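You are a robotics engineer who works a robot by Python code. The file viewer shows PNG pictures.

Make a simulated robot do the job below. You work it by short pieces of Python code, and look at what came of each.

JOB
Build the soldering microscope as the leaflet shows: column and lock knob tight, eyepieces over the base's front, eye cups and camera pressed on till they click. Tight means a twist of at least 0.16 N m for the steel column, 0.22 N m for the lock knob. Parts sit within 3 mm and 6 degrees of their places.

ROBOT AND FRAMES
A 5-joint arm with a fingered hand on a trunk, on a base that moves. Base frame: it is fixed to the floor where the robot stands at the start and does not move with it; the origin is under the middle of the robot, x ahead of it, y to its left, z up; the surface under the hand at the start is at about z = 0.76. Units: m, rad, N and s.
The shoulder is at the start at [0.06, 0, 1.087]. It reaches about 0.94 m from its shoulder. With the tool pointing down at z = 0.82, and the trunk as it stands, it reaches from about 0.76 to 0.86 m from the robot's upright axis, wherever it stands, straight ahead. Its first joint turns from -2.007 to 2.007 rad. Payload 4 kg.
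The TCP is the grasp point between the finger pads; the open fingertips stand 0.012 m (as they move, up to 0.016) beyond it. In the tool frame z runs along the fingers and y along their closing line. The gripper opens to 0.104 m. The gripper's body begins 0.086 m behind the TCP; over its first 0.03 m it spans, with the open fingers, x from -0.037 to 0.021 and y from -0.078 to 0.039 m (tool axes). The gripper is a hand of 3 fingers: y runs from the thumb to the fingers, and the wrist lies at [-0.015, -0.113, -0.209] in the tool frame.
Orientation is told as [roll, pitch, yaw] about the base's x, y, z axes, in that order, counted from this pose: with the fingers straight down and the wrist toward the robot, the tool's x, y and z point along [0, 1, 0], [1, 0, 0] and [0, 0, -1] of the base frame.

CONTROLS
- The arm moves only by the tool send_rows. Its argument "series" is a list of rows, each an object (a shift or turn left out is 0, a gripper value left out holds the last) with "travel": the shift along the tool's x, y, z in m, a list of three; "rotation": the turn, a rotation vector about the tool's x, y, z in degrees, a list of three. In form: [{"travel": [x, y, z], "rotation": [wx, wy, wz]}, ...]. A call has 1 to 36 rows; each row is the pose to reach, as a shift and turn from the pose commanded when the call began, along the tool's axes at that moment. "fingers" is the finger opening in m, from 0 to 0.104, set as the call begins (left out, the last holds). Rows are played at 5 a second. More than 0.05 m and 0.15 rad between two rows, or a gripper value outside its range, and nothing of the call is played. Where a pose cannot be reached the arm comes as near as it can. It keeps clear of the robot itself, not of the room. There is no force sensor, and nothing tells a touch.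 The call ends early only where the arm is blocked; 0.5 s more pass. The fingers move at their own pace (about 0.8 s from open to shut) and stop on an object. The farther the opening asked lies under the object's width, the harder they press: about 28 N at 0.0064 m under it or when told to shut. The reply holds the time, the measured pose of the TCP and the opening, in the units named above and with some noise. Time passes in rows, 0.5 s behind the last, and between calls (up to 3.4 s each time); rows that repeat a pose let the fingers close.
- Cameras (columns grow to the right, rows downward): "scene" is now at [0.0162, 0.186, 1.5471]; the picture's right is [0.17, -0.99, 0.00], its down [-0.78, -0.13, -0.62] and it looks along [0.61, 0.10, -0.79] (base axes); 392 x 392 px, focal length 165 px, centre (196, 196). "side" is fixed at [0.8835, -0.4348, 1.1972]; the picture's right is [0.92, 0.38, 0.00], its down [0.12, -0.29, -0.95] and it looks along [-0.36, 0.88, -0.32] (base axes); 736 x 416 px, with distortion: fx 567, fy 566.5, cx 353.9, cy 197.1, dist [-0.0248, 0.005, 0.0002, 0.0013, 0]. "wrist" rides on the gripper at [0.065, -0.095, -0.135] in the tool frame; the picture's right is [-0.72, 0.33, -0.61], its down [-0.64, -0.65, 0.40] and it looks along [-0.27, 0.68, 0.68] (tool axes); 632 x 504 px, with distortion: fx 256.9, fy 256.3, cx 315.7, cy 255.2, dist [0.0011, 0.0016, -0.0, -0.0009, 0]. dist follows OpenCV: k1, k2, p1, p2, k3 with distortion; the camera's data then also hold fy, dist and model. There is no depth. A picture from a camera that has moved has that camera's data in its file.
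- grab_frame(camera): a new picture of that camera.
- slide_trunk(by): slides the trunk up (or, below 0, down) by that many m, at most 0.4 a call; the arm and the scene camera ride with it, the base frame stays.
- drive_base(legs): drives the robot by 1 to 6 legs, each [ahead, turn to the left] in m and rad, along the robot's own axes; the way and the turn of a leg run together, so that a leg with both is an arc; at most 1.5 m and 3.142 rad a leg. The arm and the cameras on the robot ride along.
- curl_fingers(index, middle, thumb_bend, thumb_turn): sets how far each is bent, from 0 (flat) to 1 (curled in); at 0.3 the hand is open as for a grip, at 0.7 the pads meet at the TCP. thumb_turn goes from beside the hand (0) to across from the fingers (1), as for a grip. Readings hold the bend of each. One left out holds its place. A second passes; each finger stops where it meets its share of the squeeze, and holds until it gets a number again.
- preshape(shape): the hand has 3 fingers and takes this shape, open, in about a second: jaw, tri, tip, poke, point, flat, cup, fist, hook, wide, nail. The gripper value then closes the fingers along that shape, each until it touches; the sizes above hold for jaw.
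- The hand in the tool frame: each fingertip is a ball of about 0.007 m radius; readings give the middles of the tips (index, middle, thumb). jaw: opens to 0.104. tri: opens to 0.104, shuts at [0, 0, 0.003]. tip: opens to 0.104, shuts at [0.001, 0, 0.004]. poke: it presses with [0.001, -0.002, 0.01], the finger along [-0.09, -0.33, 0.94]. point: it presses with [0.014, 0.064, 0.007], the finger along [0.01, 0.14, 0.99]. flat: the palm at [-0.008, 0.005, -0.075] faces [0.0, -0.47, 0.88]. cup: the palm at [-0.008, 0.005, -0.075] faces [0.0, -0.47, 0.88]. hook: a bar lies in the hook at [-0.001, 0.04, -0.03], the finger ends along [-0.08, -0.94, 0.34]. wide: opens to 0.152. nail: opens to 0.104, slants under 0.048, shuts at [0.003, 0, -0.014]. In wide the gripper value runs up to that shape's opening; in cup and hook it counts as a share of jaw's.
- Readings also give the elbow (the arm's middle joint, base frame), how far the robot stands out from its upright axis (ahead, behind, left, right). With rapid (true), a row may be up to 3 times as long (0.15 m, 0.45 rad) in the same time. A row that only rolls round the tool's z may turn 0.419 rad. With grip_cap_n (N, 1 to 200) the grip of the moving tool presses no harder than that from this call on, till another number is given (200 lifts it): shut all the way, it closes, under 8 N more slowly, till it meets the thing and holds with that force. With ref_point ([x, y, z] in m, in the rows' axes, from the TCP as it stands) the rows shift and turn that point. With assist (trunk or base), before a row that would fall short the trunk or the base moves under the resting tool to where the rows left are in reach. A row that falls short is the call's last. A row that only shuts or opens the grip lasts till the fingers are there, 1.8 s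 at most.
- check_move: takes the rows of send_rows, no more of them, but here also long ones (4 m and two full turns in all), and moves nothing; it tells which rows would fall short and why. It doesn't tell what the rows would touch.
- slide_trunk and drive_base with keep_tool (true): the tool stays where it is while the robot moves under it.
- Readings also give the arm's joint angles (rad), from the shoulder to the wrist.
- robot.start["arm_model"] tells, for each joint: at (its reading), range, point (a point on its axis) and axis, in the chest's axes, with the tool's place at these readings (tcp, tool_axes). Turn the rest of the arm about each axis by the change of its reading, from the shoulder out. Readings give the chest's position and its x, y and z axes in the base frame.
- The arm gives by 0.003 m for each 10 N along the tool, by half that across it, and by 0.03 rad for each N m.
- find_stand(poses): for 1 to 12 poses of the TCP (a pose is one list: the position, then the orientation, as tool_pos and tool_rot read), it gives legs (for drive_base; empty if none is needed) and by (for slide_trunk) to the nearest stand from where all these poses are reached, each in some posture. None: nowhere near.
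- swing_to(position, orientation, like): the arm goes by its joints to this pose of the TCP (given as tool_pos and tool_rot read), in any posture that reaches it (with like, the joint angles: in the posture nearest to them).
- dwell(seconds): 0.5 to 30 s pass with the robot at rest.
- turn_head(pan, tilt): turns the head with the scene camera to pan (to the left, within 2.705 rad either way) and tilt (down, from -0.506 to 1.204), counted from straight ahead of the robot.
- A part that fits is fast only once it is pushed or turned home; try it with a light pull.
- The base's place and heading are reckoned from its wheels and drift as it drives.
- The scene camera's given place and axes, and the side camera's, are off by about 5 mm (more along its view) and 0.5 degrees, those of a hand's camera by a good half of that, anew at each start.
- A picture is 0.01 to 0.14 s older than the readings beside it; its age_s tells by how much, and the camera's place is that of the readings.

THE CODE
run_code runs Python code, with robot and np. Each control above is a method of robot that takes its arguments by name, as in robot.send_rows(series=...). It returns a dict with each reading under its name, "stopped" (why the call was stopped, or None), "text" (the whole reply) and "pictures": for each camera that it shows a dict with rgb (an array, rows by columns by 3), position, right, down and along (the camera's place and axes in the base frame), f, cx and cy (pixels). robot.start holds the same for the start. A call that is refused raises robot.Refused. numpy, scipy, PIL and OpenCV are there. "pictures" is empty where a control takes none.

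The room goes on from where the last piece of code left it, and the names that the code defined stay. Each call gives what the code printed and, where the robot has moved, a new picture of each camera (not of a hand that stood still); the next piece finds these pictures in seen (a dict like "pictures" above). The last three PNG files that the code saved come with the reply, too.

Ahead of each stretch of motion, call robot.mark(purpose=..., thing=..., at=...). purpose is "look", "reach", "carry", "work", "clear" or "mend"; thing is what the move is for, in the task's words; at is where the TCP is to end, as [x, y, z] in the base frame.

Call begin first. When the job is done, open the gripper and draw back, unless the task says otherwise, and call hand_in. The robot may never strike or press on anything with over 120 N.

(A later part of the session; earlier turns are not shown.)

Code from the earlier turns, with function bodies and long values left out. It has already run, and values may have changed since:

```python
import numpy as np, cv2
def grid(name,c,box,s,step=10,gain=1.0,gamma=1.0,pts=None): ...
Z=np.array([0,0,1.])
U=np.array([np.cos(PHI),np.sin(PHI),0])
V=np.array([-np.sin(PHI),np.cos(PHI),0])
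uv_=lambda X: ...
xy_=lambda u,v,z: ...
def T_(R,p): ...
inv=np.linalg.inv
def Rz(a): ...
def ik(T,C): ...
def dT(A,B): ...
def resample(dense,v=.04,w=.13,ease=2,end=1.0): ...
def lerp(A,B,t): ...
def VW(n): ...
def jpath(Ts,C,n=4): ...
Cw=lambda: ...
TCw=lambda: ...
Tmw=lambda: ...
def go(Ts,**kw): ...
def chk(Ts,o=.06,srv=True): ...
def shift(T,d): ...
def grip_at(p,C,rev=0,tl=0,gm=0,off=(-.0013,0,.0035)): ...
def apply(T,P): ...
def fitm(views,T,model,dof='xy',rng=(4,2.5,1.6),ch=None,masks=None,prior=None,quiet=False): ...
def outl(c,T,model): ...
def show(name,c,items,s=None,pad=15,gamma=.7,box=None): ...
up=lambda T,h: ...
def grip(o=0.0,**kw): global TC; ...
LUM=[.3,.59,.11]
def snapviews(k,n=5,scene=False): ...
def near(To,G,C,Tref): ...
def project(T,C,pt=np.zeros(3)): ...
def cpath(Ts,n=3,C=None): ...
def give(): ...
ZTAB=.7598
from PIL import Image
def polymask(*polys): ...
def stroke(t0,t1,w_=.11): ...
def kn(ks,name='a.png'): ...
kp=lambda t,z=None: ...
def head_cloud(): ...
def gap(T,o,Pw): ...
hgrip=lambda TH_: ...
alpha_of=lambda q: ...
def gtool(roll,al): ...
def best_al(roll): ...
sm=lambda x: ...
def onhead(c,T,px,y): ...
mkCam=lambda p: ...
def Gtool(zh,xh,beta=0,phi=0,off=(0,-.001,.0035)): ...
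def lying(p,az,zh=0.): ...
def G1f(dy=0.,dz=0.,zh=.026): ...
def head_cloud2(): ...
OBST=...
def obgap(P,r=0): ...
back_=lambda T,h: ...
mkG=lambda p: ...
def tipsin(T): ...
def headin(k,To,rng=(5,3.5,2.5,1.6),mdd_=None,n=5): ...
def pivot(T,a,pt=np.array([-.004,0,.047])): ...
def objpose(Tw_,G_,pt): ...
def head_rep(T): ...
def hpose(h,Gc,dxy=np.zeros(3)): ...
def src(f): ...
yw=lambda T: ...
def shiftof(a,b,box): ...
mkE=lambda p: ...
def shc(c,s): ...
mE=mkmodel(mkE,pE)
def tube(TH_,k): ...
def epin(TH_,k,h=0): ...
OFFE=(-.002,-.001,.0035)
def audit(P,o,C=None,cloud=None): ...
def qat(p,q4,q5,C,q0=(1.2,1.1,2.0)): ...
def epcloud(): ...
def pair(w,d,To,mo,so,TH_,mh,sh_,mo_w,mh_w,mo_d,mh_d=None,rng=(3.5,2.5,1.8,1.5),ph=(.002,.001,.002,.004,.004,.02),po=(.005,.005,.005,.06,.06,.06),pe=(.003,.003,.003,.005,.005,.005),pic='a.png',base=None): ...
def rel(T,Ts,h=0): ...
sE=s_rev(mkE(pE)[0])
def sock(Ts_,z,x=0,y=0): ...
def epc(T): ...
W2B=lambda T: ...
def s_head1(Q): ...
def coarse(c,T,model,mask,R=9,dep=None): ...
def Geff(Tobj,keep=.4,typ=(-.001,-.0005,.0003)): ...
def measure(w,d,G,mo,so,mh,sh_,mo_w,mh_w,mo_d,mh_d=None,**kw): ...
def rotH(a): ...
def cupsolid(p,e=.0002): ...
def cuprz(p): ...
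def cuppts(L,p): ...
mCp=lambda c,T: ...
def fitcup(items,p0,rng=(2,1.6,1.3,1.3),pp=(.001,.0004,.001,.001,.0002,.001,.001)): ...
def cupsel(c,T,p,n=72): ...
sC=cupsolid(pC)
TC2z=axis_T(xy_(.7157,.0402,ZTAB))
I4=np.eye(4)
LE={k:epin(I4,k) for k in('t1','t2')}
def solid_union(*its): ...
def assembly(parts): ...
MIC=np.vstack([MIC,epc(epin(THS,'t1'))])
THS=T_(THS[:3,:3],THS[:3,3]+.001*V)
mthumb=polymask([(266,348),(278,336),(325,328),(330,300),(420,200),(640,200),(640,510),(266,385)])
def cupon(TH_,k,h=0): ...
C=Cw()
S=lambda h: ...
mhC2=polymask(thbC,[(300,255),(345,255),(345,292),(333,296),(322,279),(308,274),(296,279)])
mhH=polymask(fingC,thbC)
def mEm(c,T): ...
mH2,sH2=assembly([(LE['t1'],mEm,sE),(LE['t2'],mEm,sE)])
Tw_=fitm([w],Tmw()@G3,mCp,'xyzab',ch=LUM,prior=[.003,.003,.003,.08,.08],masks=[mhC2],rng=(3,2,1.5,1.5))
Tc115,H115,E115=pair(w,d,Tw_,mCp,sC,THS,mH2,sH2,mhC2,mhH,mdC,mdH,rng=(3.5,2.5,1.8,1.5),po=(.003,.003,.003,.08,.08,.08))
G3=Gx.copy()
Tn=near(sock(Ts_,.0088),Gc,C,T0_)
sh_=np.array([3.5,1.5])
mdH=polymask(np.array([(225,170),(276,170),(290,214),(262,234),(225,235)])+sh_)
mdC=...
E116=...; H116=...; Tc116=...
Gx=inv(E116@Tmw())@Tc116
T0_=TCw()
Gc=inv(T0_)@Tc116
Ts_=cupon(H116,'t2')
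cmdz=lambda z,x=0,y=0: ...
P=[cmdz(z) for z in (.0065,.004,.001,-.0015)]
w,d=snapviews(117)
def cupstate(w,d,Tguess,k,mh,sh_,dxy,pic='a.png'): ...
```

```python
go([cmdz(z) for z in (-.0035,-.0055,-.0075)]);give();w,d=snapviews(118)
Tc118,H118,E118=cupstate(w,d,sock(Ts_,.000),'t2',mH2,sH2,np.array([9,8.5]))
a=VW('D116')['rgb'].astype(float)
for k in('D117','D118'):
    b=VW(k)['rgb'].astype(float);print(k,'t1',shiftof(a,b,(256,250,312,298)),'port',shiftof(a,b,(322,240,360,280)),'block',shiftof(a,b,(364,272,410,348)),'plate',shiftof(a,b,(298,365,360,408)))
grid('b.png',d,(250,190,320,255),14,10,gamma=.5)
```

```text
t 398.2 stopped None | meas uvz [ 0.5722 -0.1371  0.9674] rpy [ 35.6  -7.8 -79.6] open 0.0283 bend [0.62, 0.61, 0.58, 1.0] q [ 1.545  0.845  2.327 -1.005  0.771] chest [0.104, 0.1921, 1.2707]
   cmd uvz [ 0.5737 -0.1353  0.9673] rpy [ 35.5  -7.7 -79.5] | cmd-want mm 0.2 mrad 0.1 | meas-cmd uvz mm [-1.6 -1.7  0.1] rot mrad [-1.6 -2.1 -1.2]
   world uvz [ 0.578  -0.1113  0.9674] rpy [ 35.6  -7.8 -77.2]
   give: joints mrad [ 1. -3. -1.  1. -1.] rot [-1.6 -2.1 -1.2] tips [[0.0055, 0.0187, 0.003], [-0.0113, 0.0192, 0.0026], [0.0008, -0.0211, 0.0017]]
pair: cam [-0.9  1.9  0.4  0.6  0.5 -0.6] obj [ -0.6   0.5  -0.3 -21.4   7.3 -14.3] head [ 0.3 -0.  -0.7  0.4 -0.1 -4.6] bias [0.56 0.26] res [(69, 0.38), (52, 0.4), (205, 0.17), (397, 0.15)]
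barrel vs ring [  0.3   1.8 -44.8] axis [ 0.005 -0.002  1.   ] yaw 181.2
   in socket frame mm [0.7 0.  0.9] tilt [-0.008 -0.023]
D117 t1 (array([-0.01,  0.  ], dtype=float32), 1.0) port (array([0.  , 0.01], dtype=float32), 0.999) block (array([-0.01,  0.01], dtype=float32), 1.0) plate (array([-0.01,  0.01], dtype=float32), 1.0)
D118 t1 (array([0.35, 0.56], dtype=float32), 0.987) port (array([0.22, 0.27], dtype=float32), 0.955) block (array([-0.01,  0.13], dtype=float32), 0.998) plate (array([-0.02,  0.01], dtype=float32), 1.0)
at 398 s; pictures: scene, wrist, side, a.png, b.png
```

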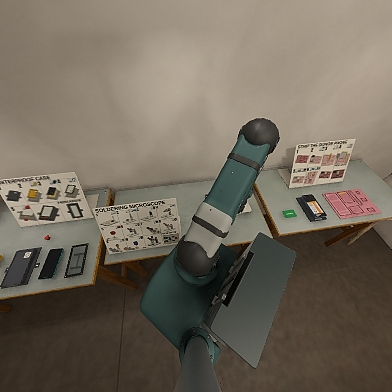

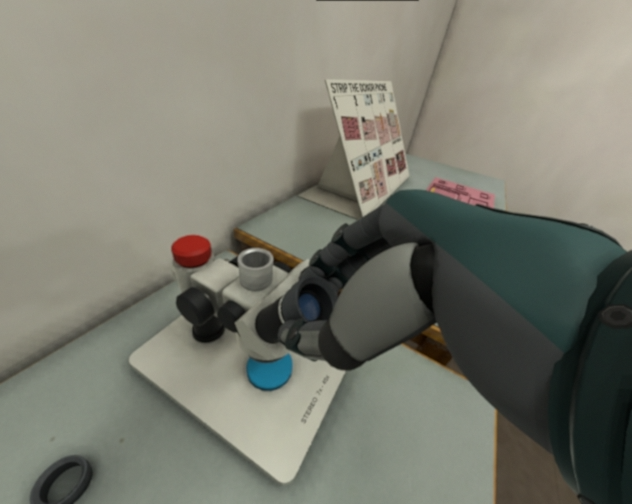

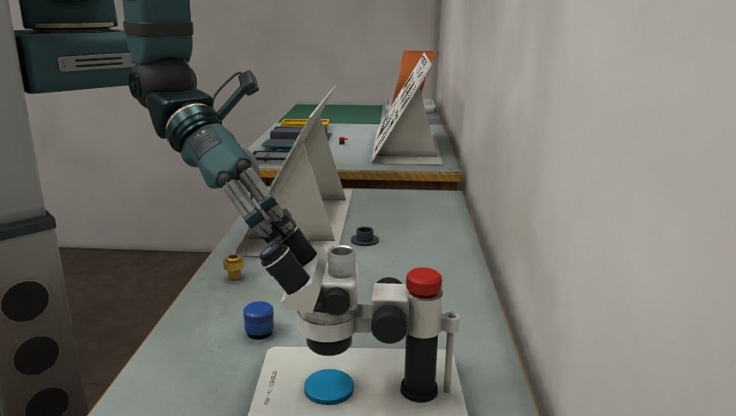

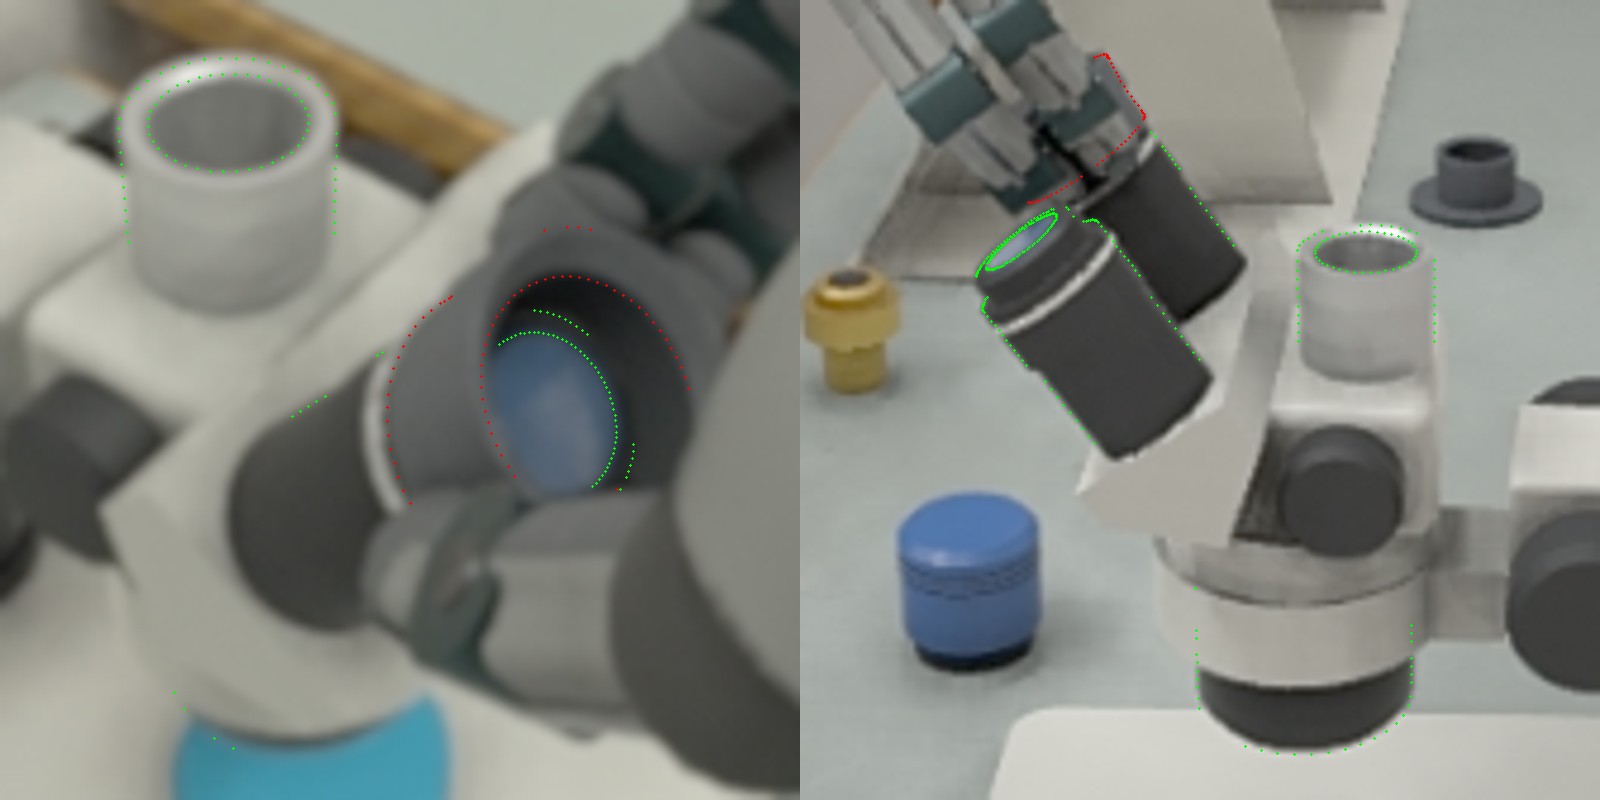

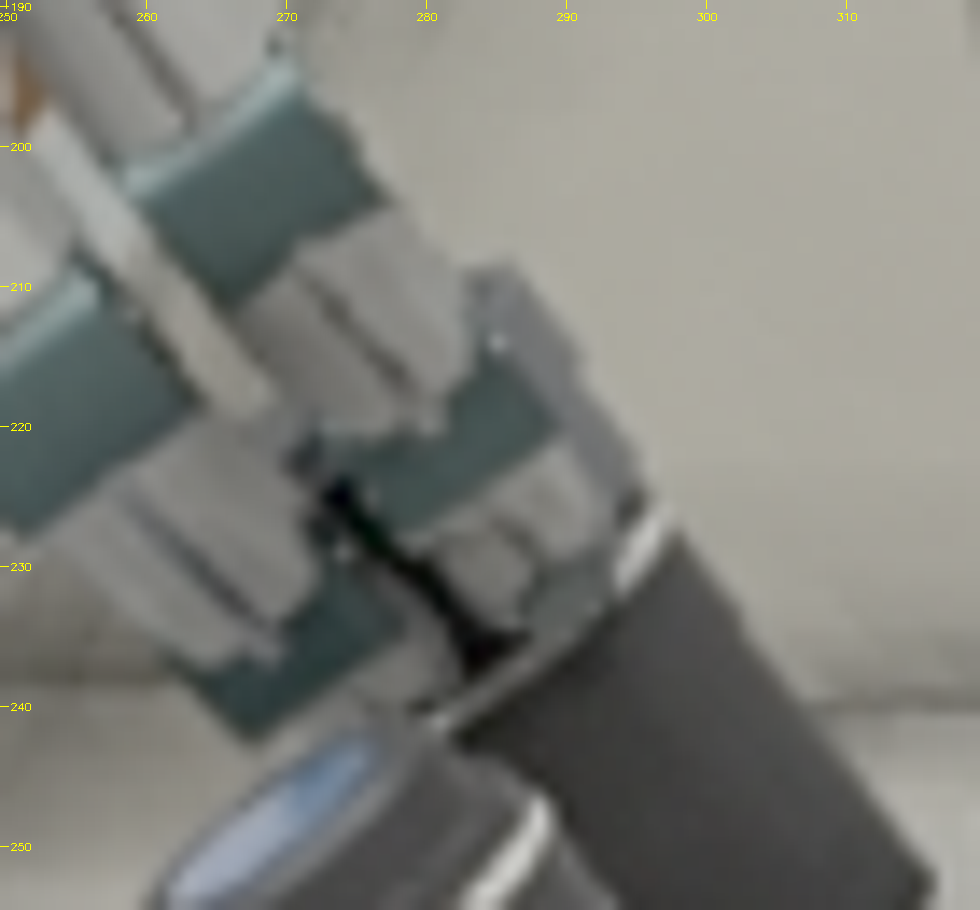

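```python
go([cmdz(z) for z in (-.005,-.003,-.001)]);give();w,d=snapviews(119)
Tc119,H119,E119=cupstate(w,d,sock(Ts_,.002),'t2',mH2,sH2,np.array([7,6]))
def strip(name,ks,box,s=8,gamma=.5):
    x0,y0,x1,y1=box;o=Image.new('RGB',((x1-x0)*s*len(ks),(y1-y0)*s))
    for i,k in enumerate(ks): o.paste(Image.fromarray((255*(np.clip(VW(k)['rgb'],0,255)/255.)**gamma).astype(np.uint8)).crop(box).resize(((x1-x0)*s,(y1-y0)*s),Image.BICUBIC),(i*(x1-x0)*s,0))
    o.save(name)
strip('b.png',['D117','D118','D119'],(255,195,315,255),9)
```

```text
t 399.5 stopped None | meas uvz [ 0.5713 -0.1366  0.9725] rpy [ 35.7  -7.4 -79.9] open 0.0274 bend [0.61, 0.6, 0.59, 1.0] q [ 1.548  0.824  2.339 -0.988  0.775] chest [0.1039, 0.19, 1.2707]
   cmd uvz [ 0.5699 -0.1357  0.9728] rpy [ 35.6  -7.4 -80. ] | cmd-want mm 0.3 mrad 0.3 | meas-cmd uvz mm [ 1.5 -0.8 -0.3] rot mrad [-0.8 -1.5  1.6]
   world uvz [ 0.5771 -0.1108  0.9725] rpy [ 35.7  -7.4 -77.6]
   give: joints mrad [-3. -2. -4.  8. -1.] rot [-0.8 -1.5  1.6] tips [[0.0054, 0.0198, 0.0025], [-0.0107, 0.02, 0.0044], [-0.0006, -0.0208, 0.0021]]
pair: cam [ -1.6   1.7  -1.8  -4.8  -7.1 -13.3] obj [ -0.4   0.2  -1.4 -19.1 -15.  -15. ] head [ 0.1 -0.1 -0.2  0.7  2.1 14.3] bias [0.41 0.39] res [(49, 0.29), (47, 0.29), (181, 0.2), (406, 0.16)]
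barrel vs ring [ -0.    1.7 -44.3] axis [ 0.007 -0.002  1.   ] yaw 182.2
   in socket frame mm [ 0.7 -0.8  1. ] tilt [ 0.016 -0.033]
at 400 s; pictures: scene, wrist, side, a.png, b.png
```

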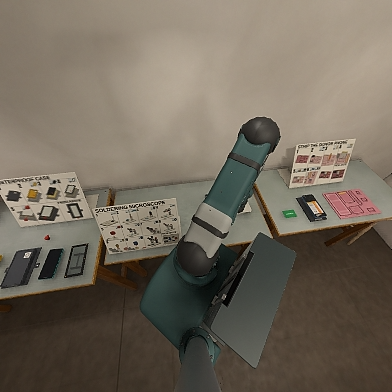

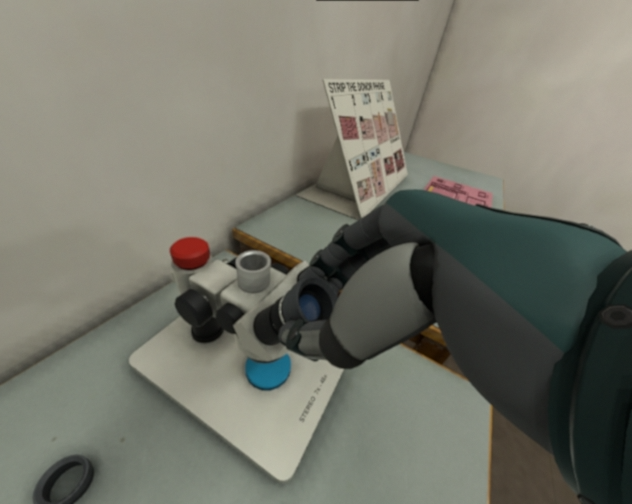

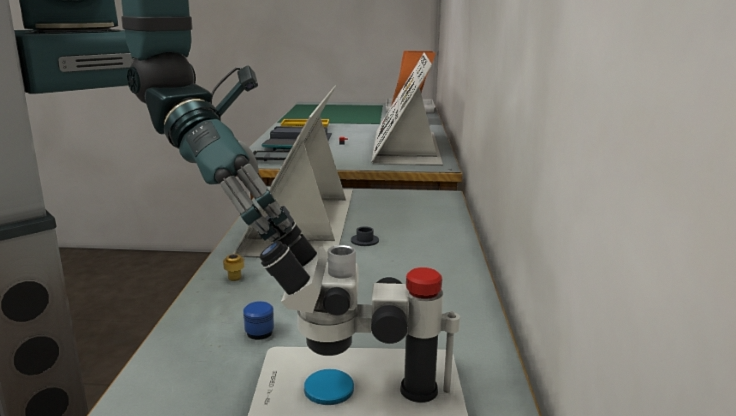

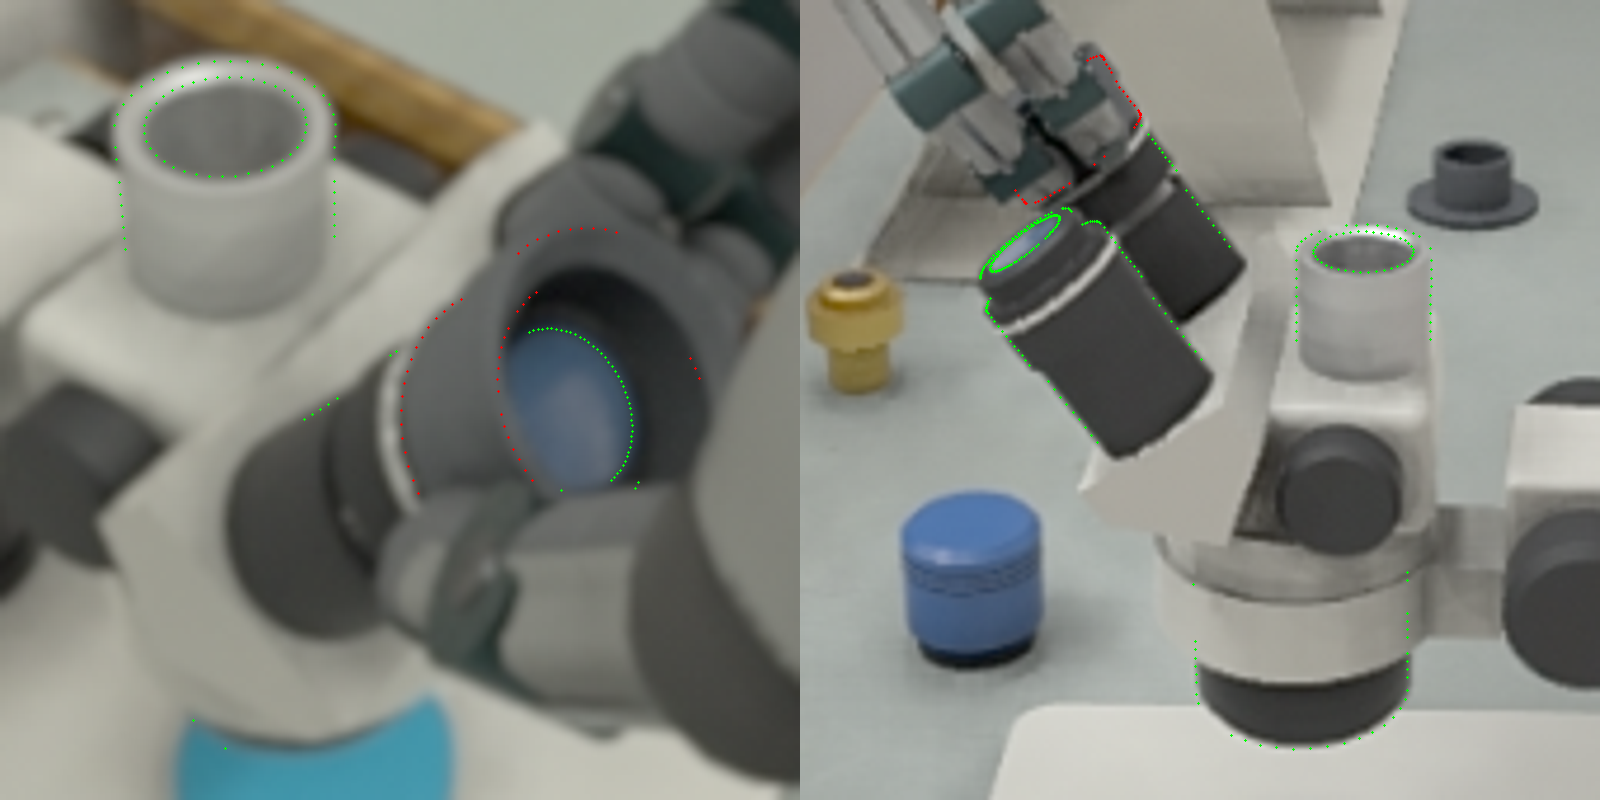

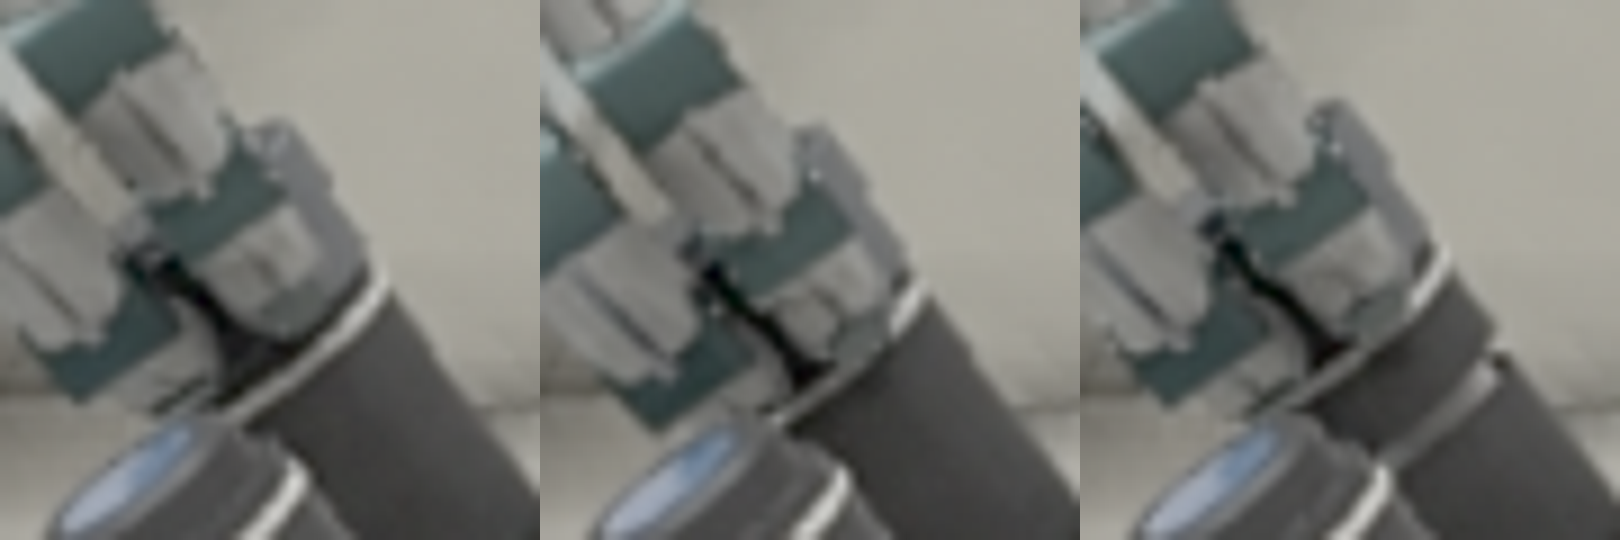

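```python
go([cmdz(z) for z in (-.003,-.0055,-.0075)]);give()
go([cmdz(z) for z in (-.007,-.003,.002)],fingers=.045);w,d=snapviews(120)
strip('b.png',['D116','D118','D120'],(255,195,315,255),9)
Tc120,H120,E120=cupstate(w,d,sock(Ts_,.0005),'t2',mH2,sH2,np.array([3,10]))
```

```text
t 400.6 stopped None | meas uvz [ 0.5727 -0.1365  0.9678] rpy [ 35.5  -7.9 -79.3] open 0.0278 bend [0.61, 0.61, 0.59, 1.0] q [ 1.545  0.843  2.327 -1.004  0.768] chest [0.1028, 0.1904, 1.2712]
   cmd uvz [ 0.5738 -0.1355  0.9673] rpy [ 35.6  -7.7 -79.5] | cmd-want mm 0.1 mrad 0.2 | meas-cmd uvz mm [-1.1 -1.   0.5] rot mrad [-4.2  0.6  2.5]
   world uvz [ 0.5785 -0.1107  0.9678] rpy [ 35.5  -7.9 -77. ]
   give: joints mrad [ 1. -5.  0.  2. -3.] rot [-4.2  0.6  2.5] tips [[0.006, 0.0187, 0.0028], [-0.0107, 0.0195, 0.004], [-0.0006, -0.0208, 0.0021]]
t 401.7 stopped None | meas uvz [ 0.5673 -0.1364  0.9743] rpy [ 35.6  -7.5 -79.9] open 0.0456 bend [0.53, 0.53, 0.53, 1.0] q [ 1.552  0.819  2.349 -0.995  0.773] chest [0.1043, 0.1906, 1.2703]
   cmd uvz [ 0.5683 -0.1355  0.975 ] rpy [ 35.6  -7.2 -80.2] | cmd-want mm 0.2 mrad 0.3 | meas-cmd uvz mm [-1.  -0.9 -0.6] rot mrad [-4.9 -0.7  4.8]
   world uvz [ 0.5731 -0.1108  0.9743] rpy [ 35.6  -7.5 -77.6]
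pair: cam [-0.5  0.8 -0.9  0.9  1.7  2.9] obj [ 0.2  0.2 -0.4 -5.4  6.1 -3.8] head [ 0.5  0.1 -0.5  0.2 -0.1 -5.1] bias [0.37 0.29] res [(108, 0.29), (61, 0.35), (193, 0.2), (395, 0.13)]
barrel vs ring [  0.5   1.9 -44.6] axis [ 0.005 -0.002  1.   ] yaw 181.1
   in socket frame mm [0.3 0.2 0.9] tilt [-0.006 -0.004]
at 402 s; pictures: scene, wrist, side, b.png, a.png
```

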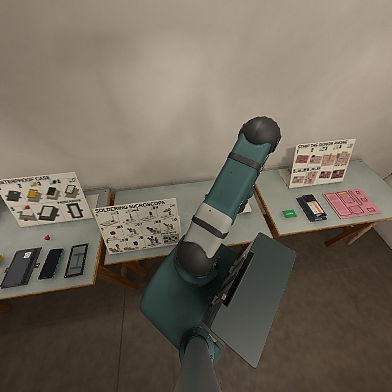

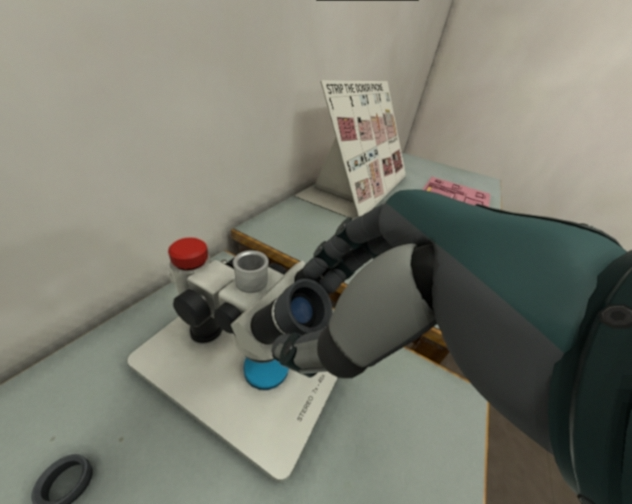

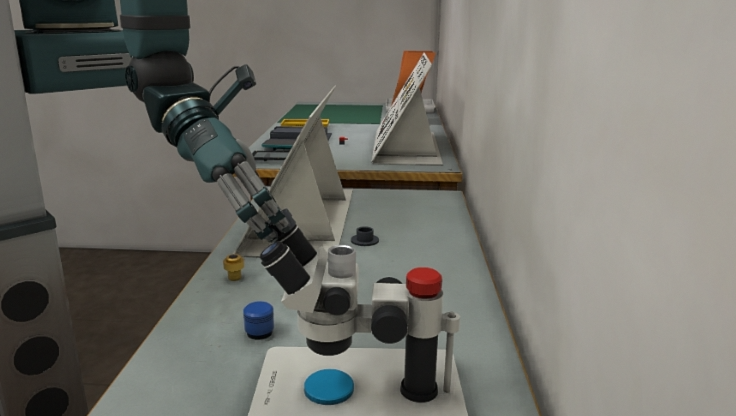

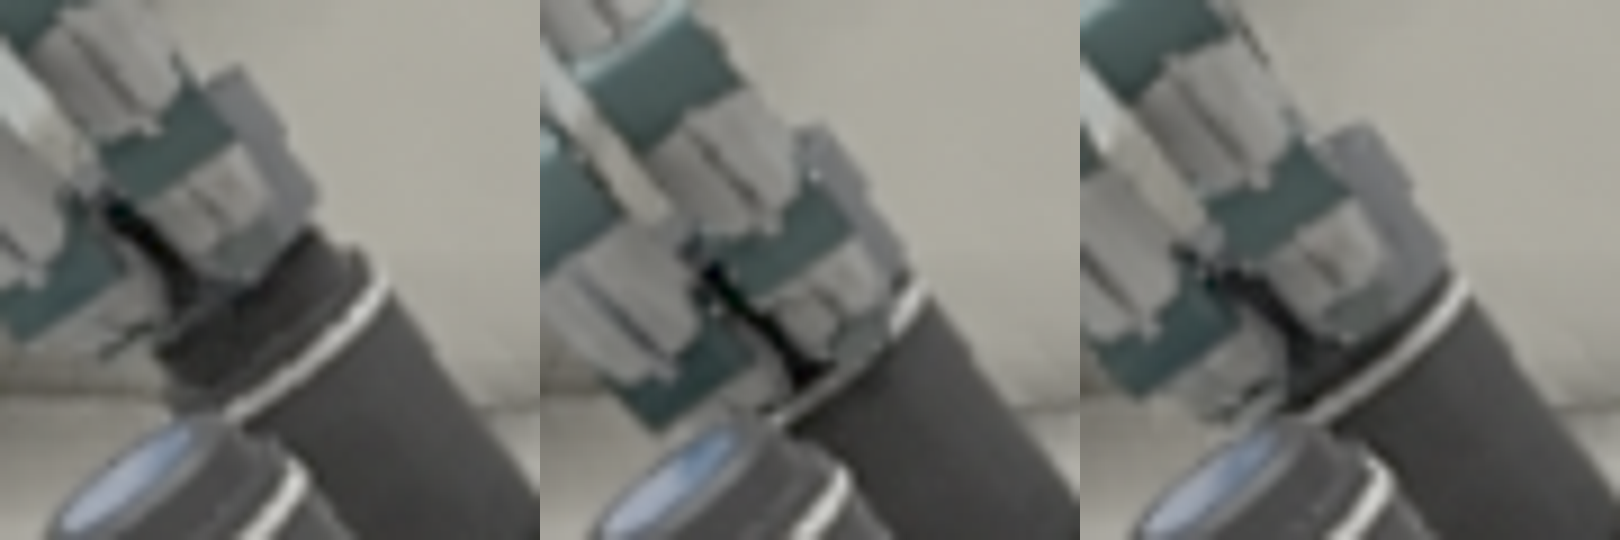

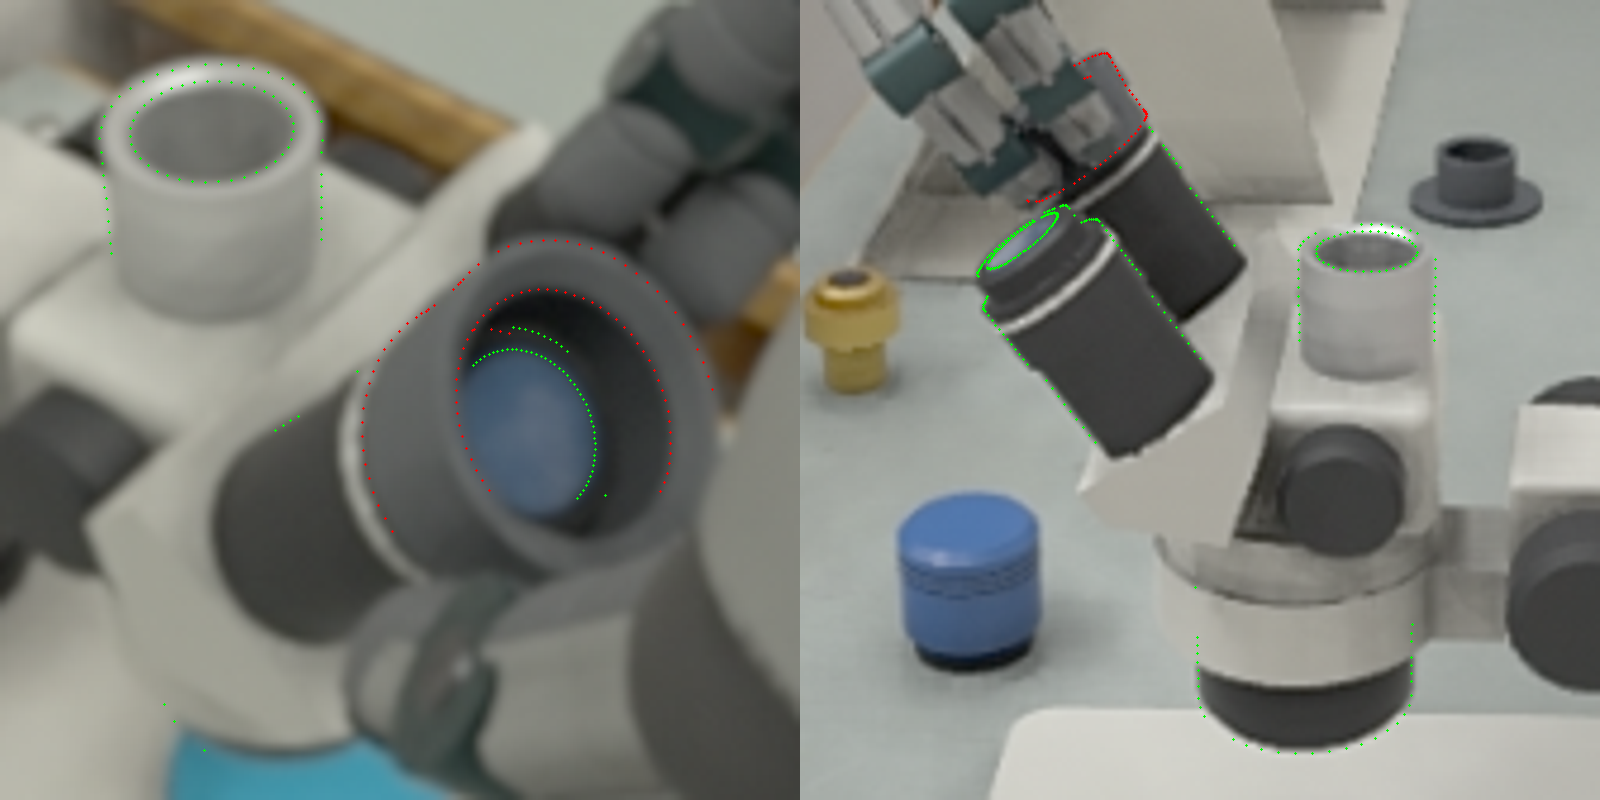

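```python
grip(0.0,grip_cap_n=14)
go([cmdz(z) for z in (.002,.0035,.0055)]);give();w,d=snapviews(121)
strip('b.png',['D120','D121'],(255,195,315,255),12)
```

```text
t 403.2 stopped None | meas uvz [ 0.5672 -0.1364  0.9743] rpy [ 35.6  -7.5 -79.9] open 0.03 bend [0.59, 0.59, 0.58, 1.0] q [ 1.552  0.819  2.349 -0.995  0.773] chest [0.1042, 0.1906, 1.2703]
   tips [[0.0061, 0.0222, 0.0041], [-0.0107, 0.0208, 0.0042], [0.0005, -0.0228, 0.0028]]
t 404.1 stopped None | meas uvz [ 0.5662 -0.1374  0.9776] rpy [ 35.6  -7.1 -80.3] open 0.0296 bend [0.59, 0.59, 0.58, 1.0] q [ 1.555  0.803  2.358 -0.986  0.778] chest [0.1041, 0.1906, 1.2703]
   cmd uvz [ 0.5663 -0.1355  0.978 ] rpy [ 35.7  -7.  -80.5] | cmd-want mm 0.0 mrad 0.3 | meas-cmd uvz mm [-0.1 -1.9 -0.5] rot mrad [-1.1  0.4  3.2]
   world uvz [ 0.5721 -0.1118  0.9776] rpy [ 35.6  -7.1 -77.9]
   give: joints mrad [-0. -2. -0. -0. -4.] rot [-1.1  0.4  3.2] tips [[0.0061, 0.0222, 0.0041], [-0.0107, 0.0208, 0.0042], [0.0005, -0.0228, 0.0028]]
at 404 s; pictures: scene, wrist, side, b.png
```

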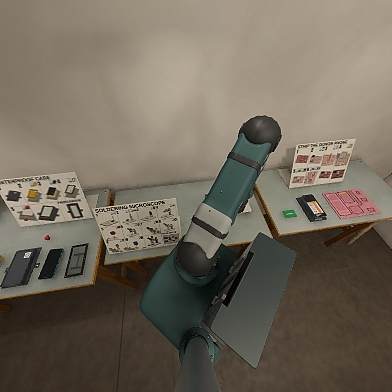

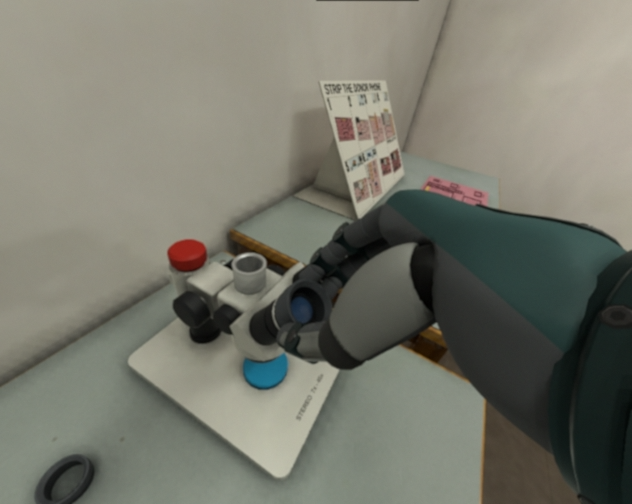

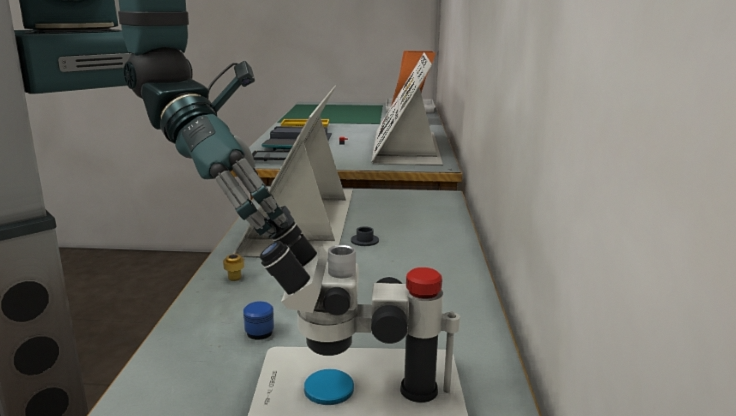

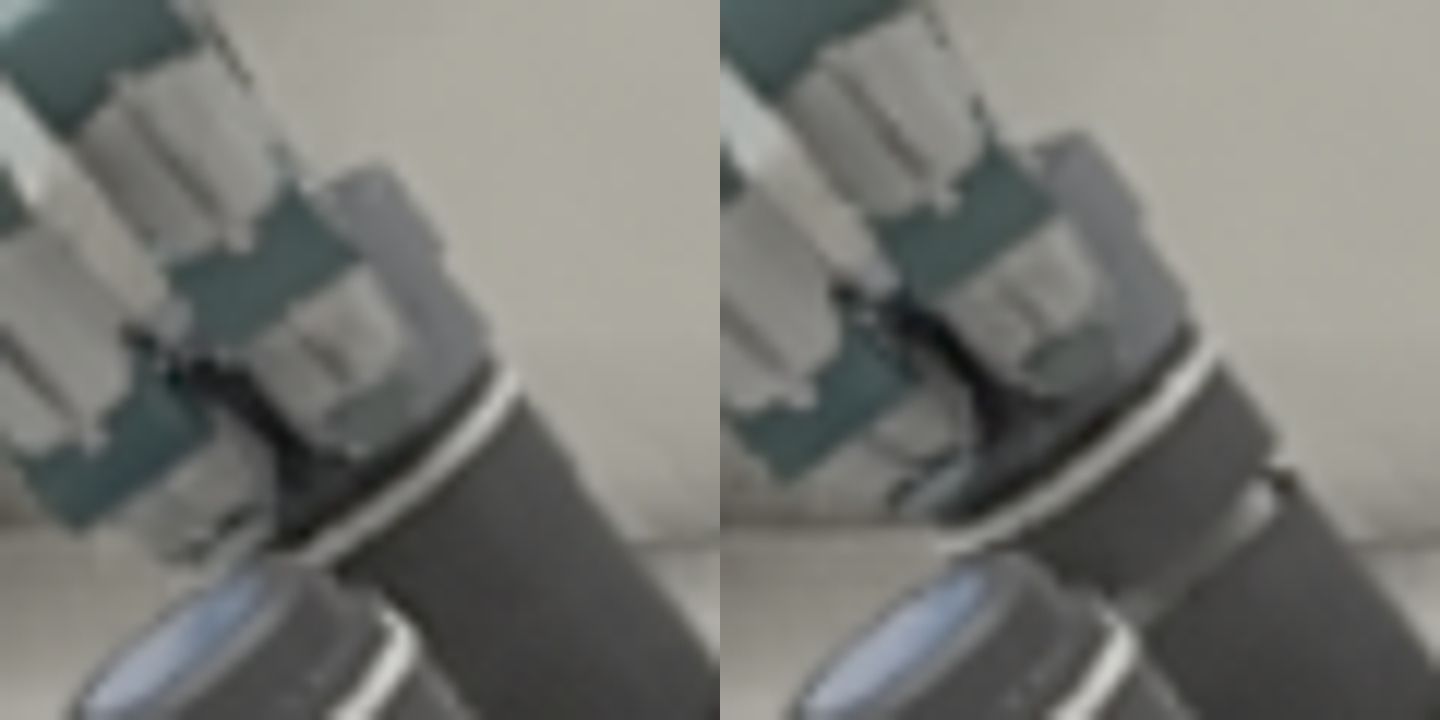

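```python
go([cmdz(z) for z in (.003,.001,-.0005)]);HELD=None
Pout=[cmdz(z) for z in (0,.004,.014,.028)]
robot.mark(purpose='clear',thing='eye cup',at=W2B(Pout[-1]))
go(Pout,fingers=.05);w,d=snapviews(122)
LC={k:cupon(I4,k,.0008) for k in('t1','t2')}
mH3,sH3=assembly([(LE['t1'],mEm,sE),(LE['t2'],mEm,sE),(LC['t2'],mCp,sC)])
THS=T_(Rz(np.radians(.6))@THS[:3,:3],THS[:3,3]+.0003*U+.0003*V-.0003*Z);head_rep(THS)
grid('b.png',d,(235,175,365,305),7,10,gamma=.55,pts=[(outl(d,THS,mH3),(255,0,0))])
def cupc(T): return apply(T,np.array([[r*np.cos(a),r*np.sin(a),z] for r,z in ((.0173,0),(.0185,.009),(.0185,.0164)) for a in np.linspace(0,2*np.pi,20,endpoint=False)]))
MIC=np.vstack([MIC,cupc(THS@LC['t2'])]);OBST.pop('c1')
C=Cw();T0_=TCw();q0=ik(T0_,C)[0]
TgC2=grip_at(TC2z[:3,3]+[0,0,.0115]+.002*U,C,0,0,0,off=OFFE);qh=ik(project(up(TgC2,.045),C),C)[0];qc=ik(project(shift(TgC2,.11*Z-.005*U),C),C)[0]
qd=ik(project(shift(back_(T0_,.025),.03*V),C),C)[0];qm=qat(xy_(.63,.0,.99),-.7,.3,C)
D=jpath([q0,qd,qm,qc,qh],C);P=resample(D,v=.042,w=.13);audit(P+[TgC2],.056);chk(P,.056)
```

```text
t 405.2 stopped None | meas uvz [ 0.5683 -0.1347  0.9747] rpy [ 35.7  -7.1 -80.1] open 0.0295 bend [0.59, 0.59, 0.58, 1.0] q [ 1.55   0.819  2.346 -0.988  0.78 ] chest [0.1038, 0.1907, 1.2704]
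   cmd uvz [ 0.5698 -0.1354  0.9732] rpy [ 35.6  -7.4 -80. ] | cmd-want mm 0.1 mrad 0.2 | meas-cmd uvz mm [-1.5  0.8  1.5] rot mrad [ 5.3 -0.9 -1. ]
   world uvz [ 0.574  -0.109   0.9747] rpy [ 35.7  -7.1 -77.7]
t 406.6 stopped None | meas uvz [ 0.5525 -0.1361  0.9956] rpy [ 36.   -6.1 -82.1] open 0.0488 bend [0.51, 0.51, 0.52, 1.0] q [ 1.574  0.73   2.414 -0.955  0.801] chest [0.1045, 0.1906, 1.2703]
   cmd uvz [ 0.5534 -0.1354  0.9964] rpy [ 35.9  -5.9 -82.2] | cmd-want mm 0.2 mrad 0.2 | meas-cmd uvz mm [-0.8 -0.7 -0.8] rot mrad [-3.  -2.5  1.6]
   world uvz [ 0.5583 -0.1111  0.9956] rpy [ 36.   -6.1 -79.8]
barrel vs ring [  0.3   1.8 -44.3] axis [0. 0. 1.] yaw 181.1
u v z | leaflet wall mic parts table
[[ 555 -101 1003  253  300   23  195  230]
 [ 554  -82 1010  242  299   26  198  236]
 [ 567  -65 1008  224  282   16  194  233]
 [ 582  -51 1004  207  265   15  190  228]
 [ 596  -38  999  191  248   31  186  223]
 [ 611  -25  993  175  230   48  183  217]
 [ 627  -13  983  159  212   63  178  207]
 [ 645   -1  970  144  189   76  174  195]
 [ 664   10  952  130  164   90  168  177]
 [ 686   21  926  120  138  105  141  153]
 [ 705   33  895  114  115  115  108  123]
 [ 717   41  859  117  101  117   72   88]
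 [ 719   41  833  124   99  109   46   62]
 [ 719   42  820  128   99  107   34   49]
 [ 719   42  775  141   99  104    6    4]]
rows 14 leaflet 0.114 wall 0.099 oop 0.0003 limit 0.08 q4min 1.78
every row is in reach
at 407 s; pictures: scene, wrist, side, b.png
```

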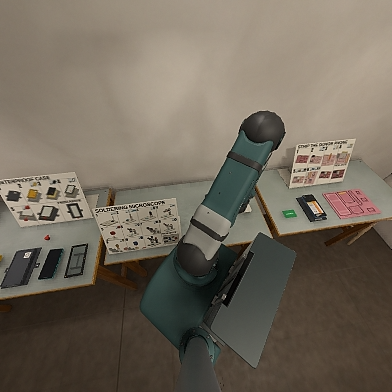

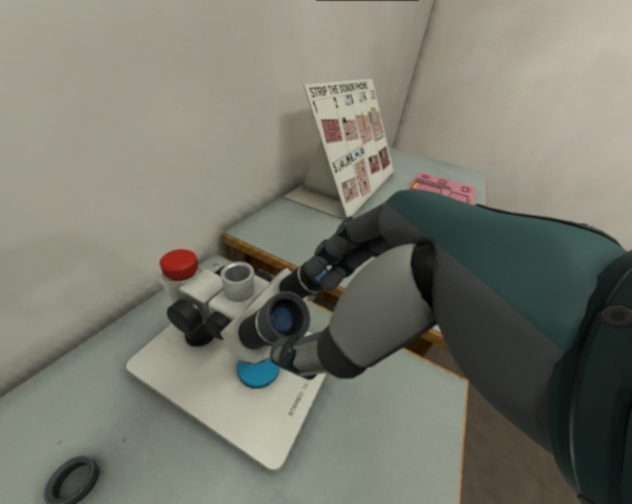

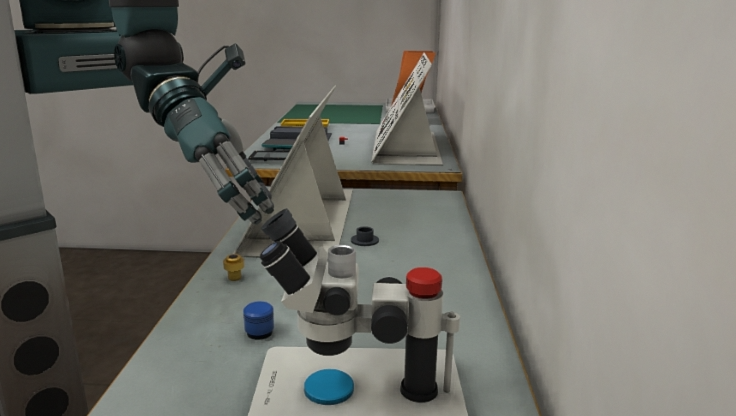

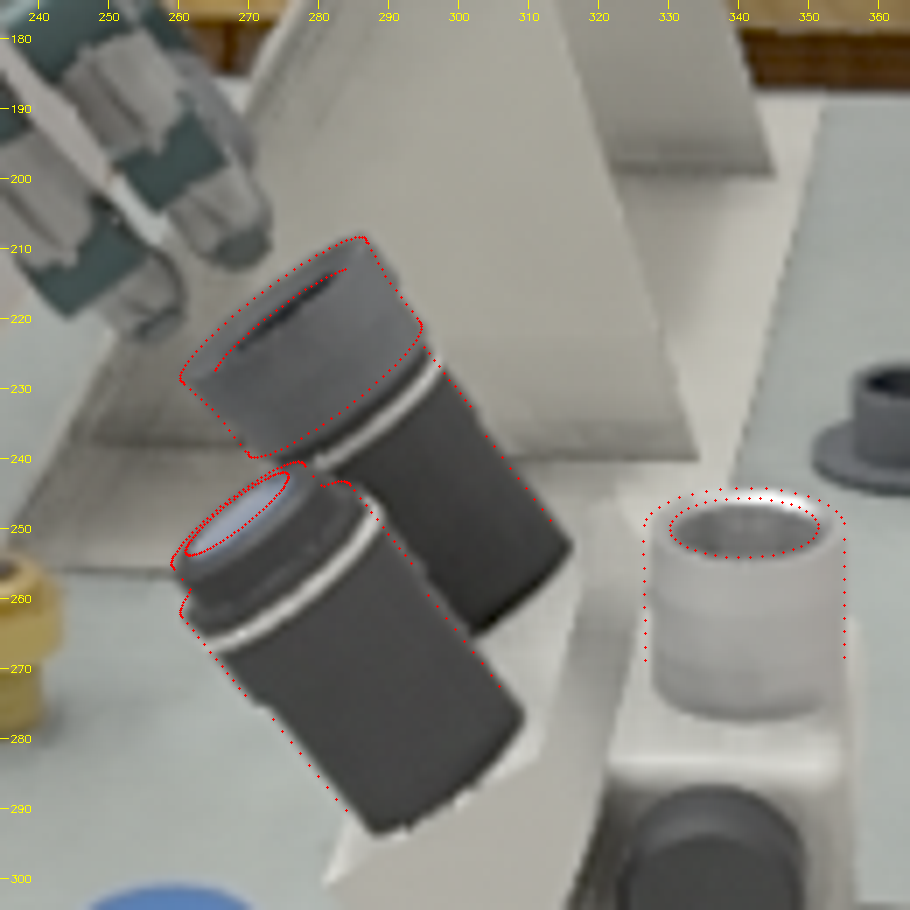

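```python
robot.mark(purpose='reach',thing='eye cup',at=W2B(TgC2))
go(P,fingers=.056);w,d=snapviews(123)
w_,E_=coarse(w,TC2z,mCp,mthumb,R=7)
TC2w=fitm([w],inv(E_)@TC2z,mCp,'xyz',ch=LUM,masks=[mthumb],rng=(3,2,1.5),prior=[.005,.005,.001])
show('a.png',w,[(TC2w,mCp)],pad=40)
```

```text
t 409.9 stopped None | meas uvz [0.7177 0.0112 0.8209] rpy [  0.2   0.1 -20.6] open 0.0556 bend [0.48, 0.48, 0.49, 1.0] q [ 1.112  1.164  1.784 -0.452  0.003] chest [0.1043, 0.1907, 1.2703]
   cmd uvz [0.7197 0.01   0.8196] rpy [  0.   -0.  -20.6] | cmd-want mm 0.2 mrad 0.1 | meas-cmd uvz mm [-2.   1.2  1.2] rot mrad [3.5 0.  0. ]
   world uvz [0.7174 0.0428 0.8209] rpy [  0.2   0.1 -18.3]
coarse px 2.5 -3.0 cam moves [-2.2  0.6 -2.2]
fit xyz moved [-0.1 -0.2 -0.3] bias [-0.] med res 0.09 n [149] -> uvz [0.7178 0.0394 0.7617] axis [0. 0. 1.]
a.png box (209, 257, 338, 387) s 6
at 410 s; pictures: scene, wrist, side, a.png
```

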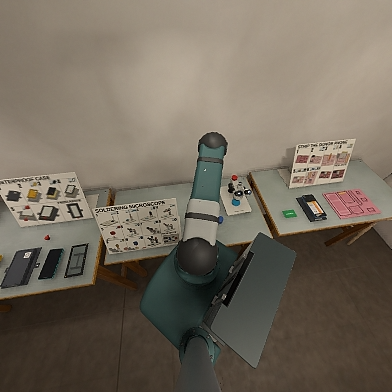

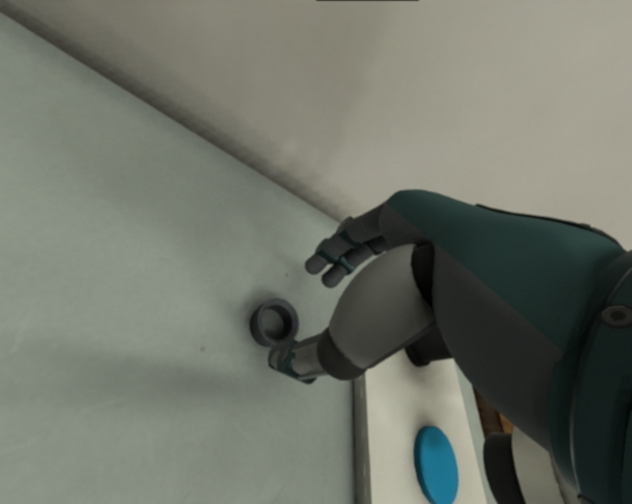

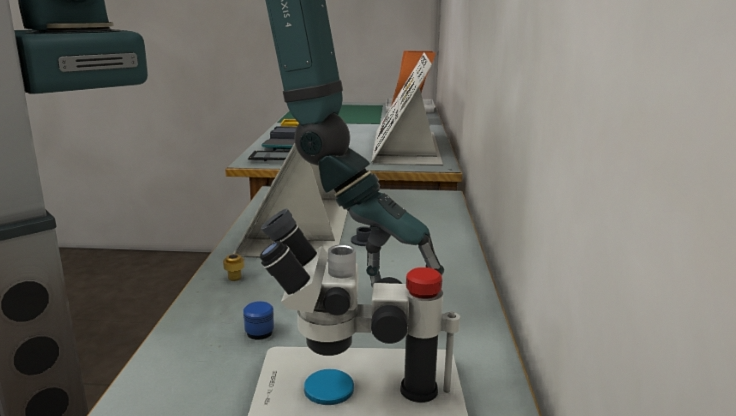

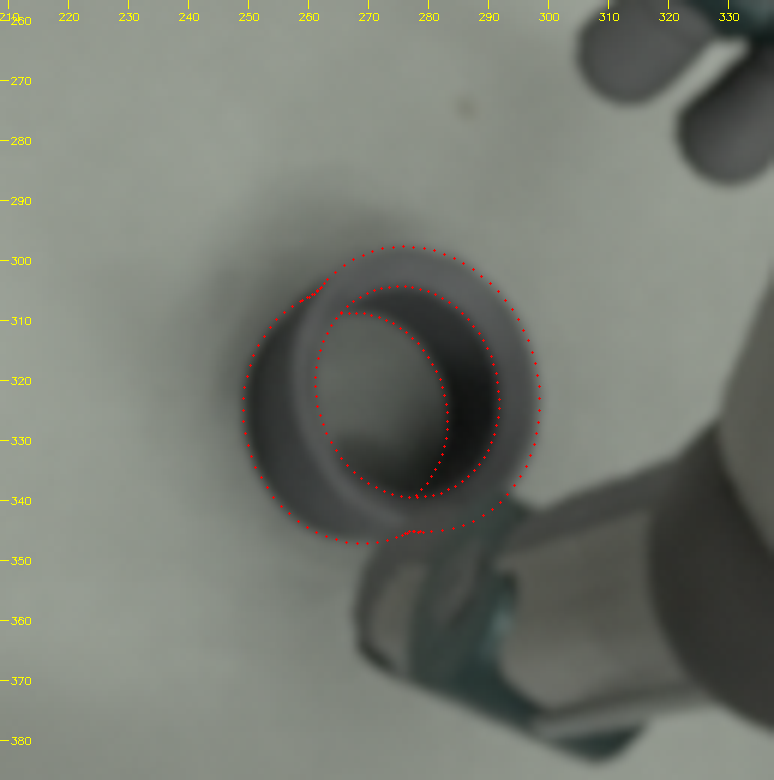

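```python
C=Cw();T0_=TCw();bias=Tmw()[:3,3]-T0_[:3,3]
p=np.r_[TC2w[:2,3],ZTAB+.0128]-.5*bias*[1,1,0]
TgC2=grip_at(p,C,0,0,0,off=(-.002,-.0005,.0035))
P=resample(cpath([T0_,project(up(TgC2,.022),C),TgC2],2),v=.016,ease=1,end=.7)
go(P);w,d=snapviews(124)
w_,E_=coarse(w,TC2z,mCp,mthumb,R=7);T124=fitm([w],inv(E_)@TC2z,mCp,'xyz',ch=LUM,masks=[mthumb],rng=(3,2,1.5),prior=[.005,.005,.002])
print('cup centre (z=10) in tool',np.round(1000*apply(inv(Tmw()),apply(T124,[0,0,.010])),1));show('a.png',w,[(T124,mCp)],pad=40)
```

```text
t 411.1 stopped None | meas uvz [0.7208 0.0071 0.7759] rpy [  0.1   0.1 -20.8] open 0.0556 bend [0.48, 0.48, 0.49, 1.0] q [ 1.115  1.293  1.677 -0.475  0.002] chest [0.1043, 0.1906, 1.2703]
   cmd uvz [0.7201 0.0089 0.7763] rpy [ -0.    0.  -20.7] | cmd-want mm 0.2 mrad 0.3 | meas-cmd uvz mm [ 0.7 -1.9 -0.4] rot mrad [ 2.5 -0.3 -1.4]
   world uvz [0.7206 0.0388 0.7759] rpy [  0.1   0.1 -18.5]
coarse px 4.5 -5.0 cam moves [-3.   1.1 -3.3]
fit xyz moved [ 0.3 -0.4 -0.4] bias [-0.] med res 0.14 n [148] -> uvz [0.7191 0.0387 0.7627] axis [0. 0. 1.]
cup centre (z=10) in tool [-0.6 -1.5  3.2]
a.png box (234, 238, 371, 377) s 6
at 411 s; pictures: scene, wrist, side, a.png
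```

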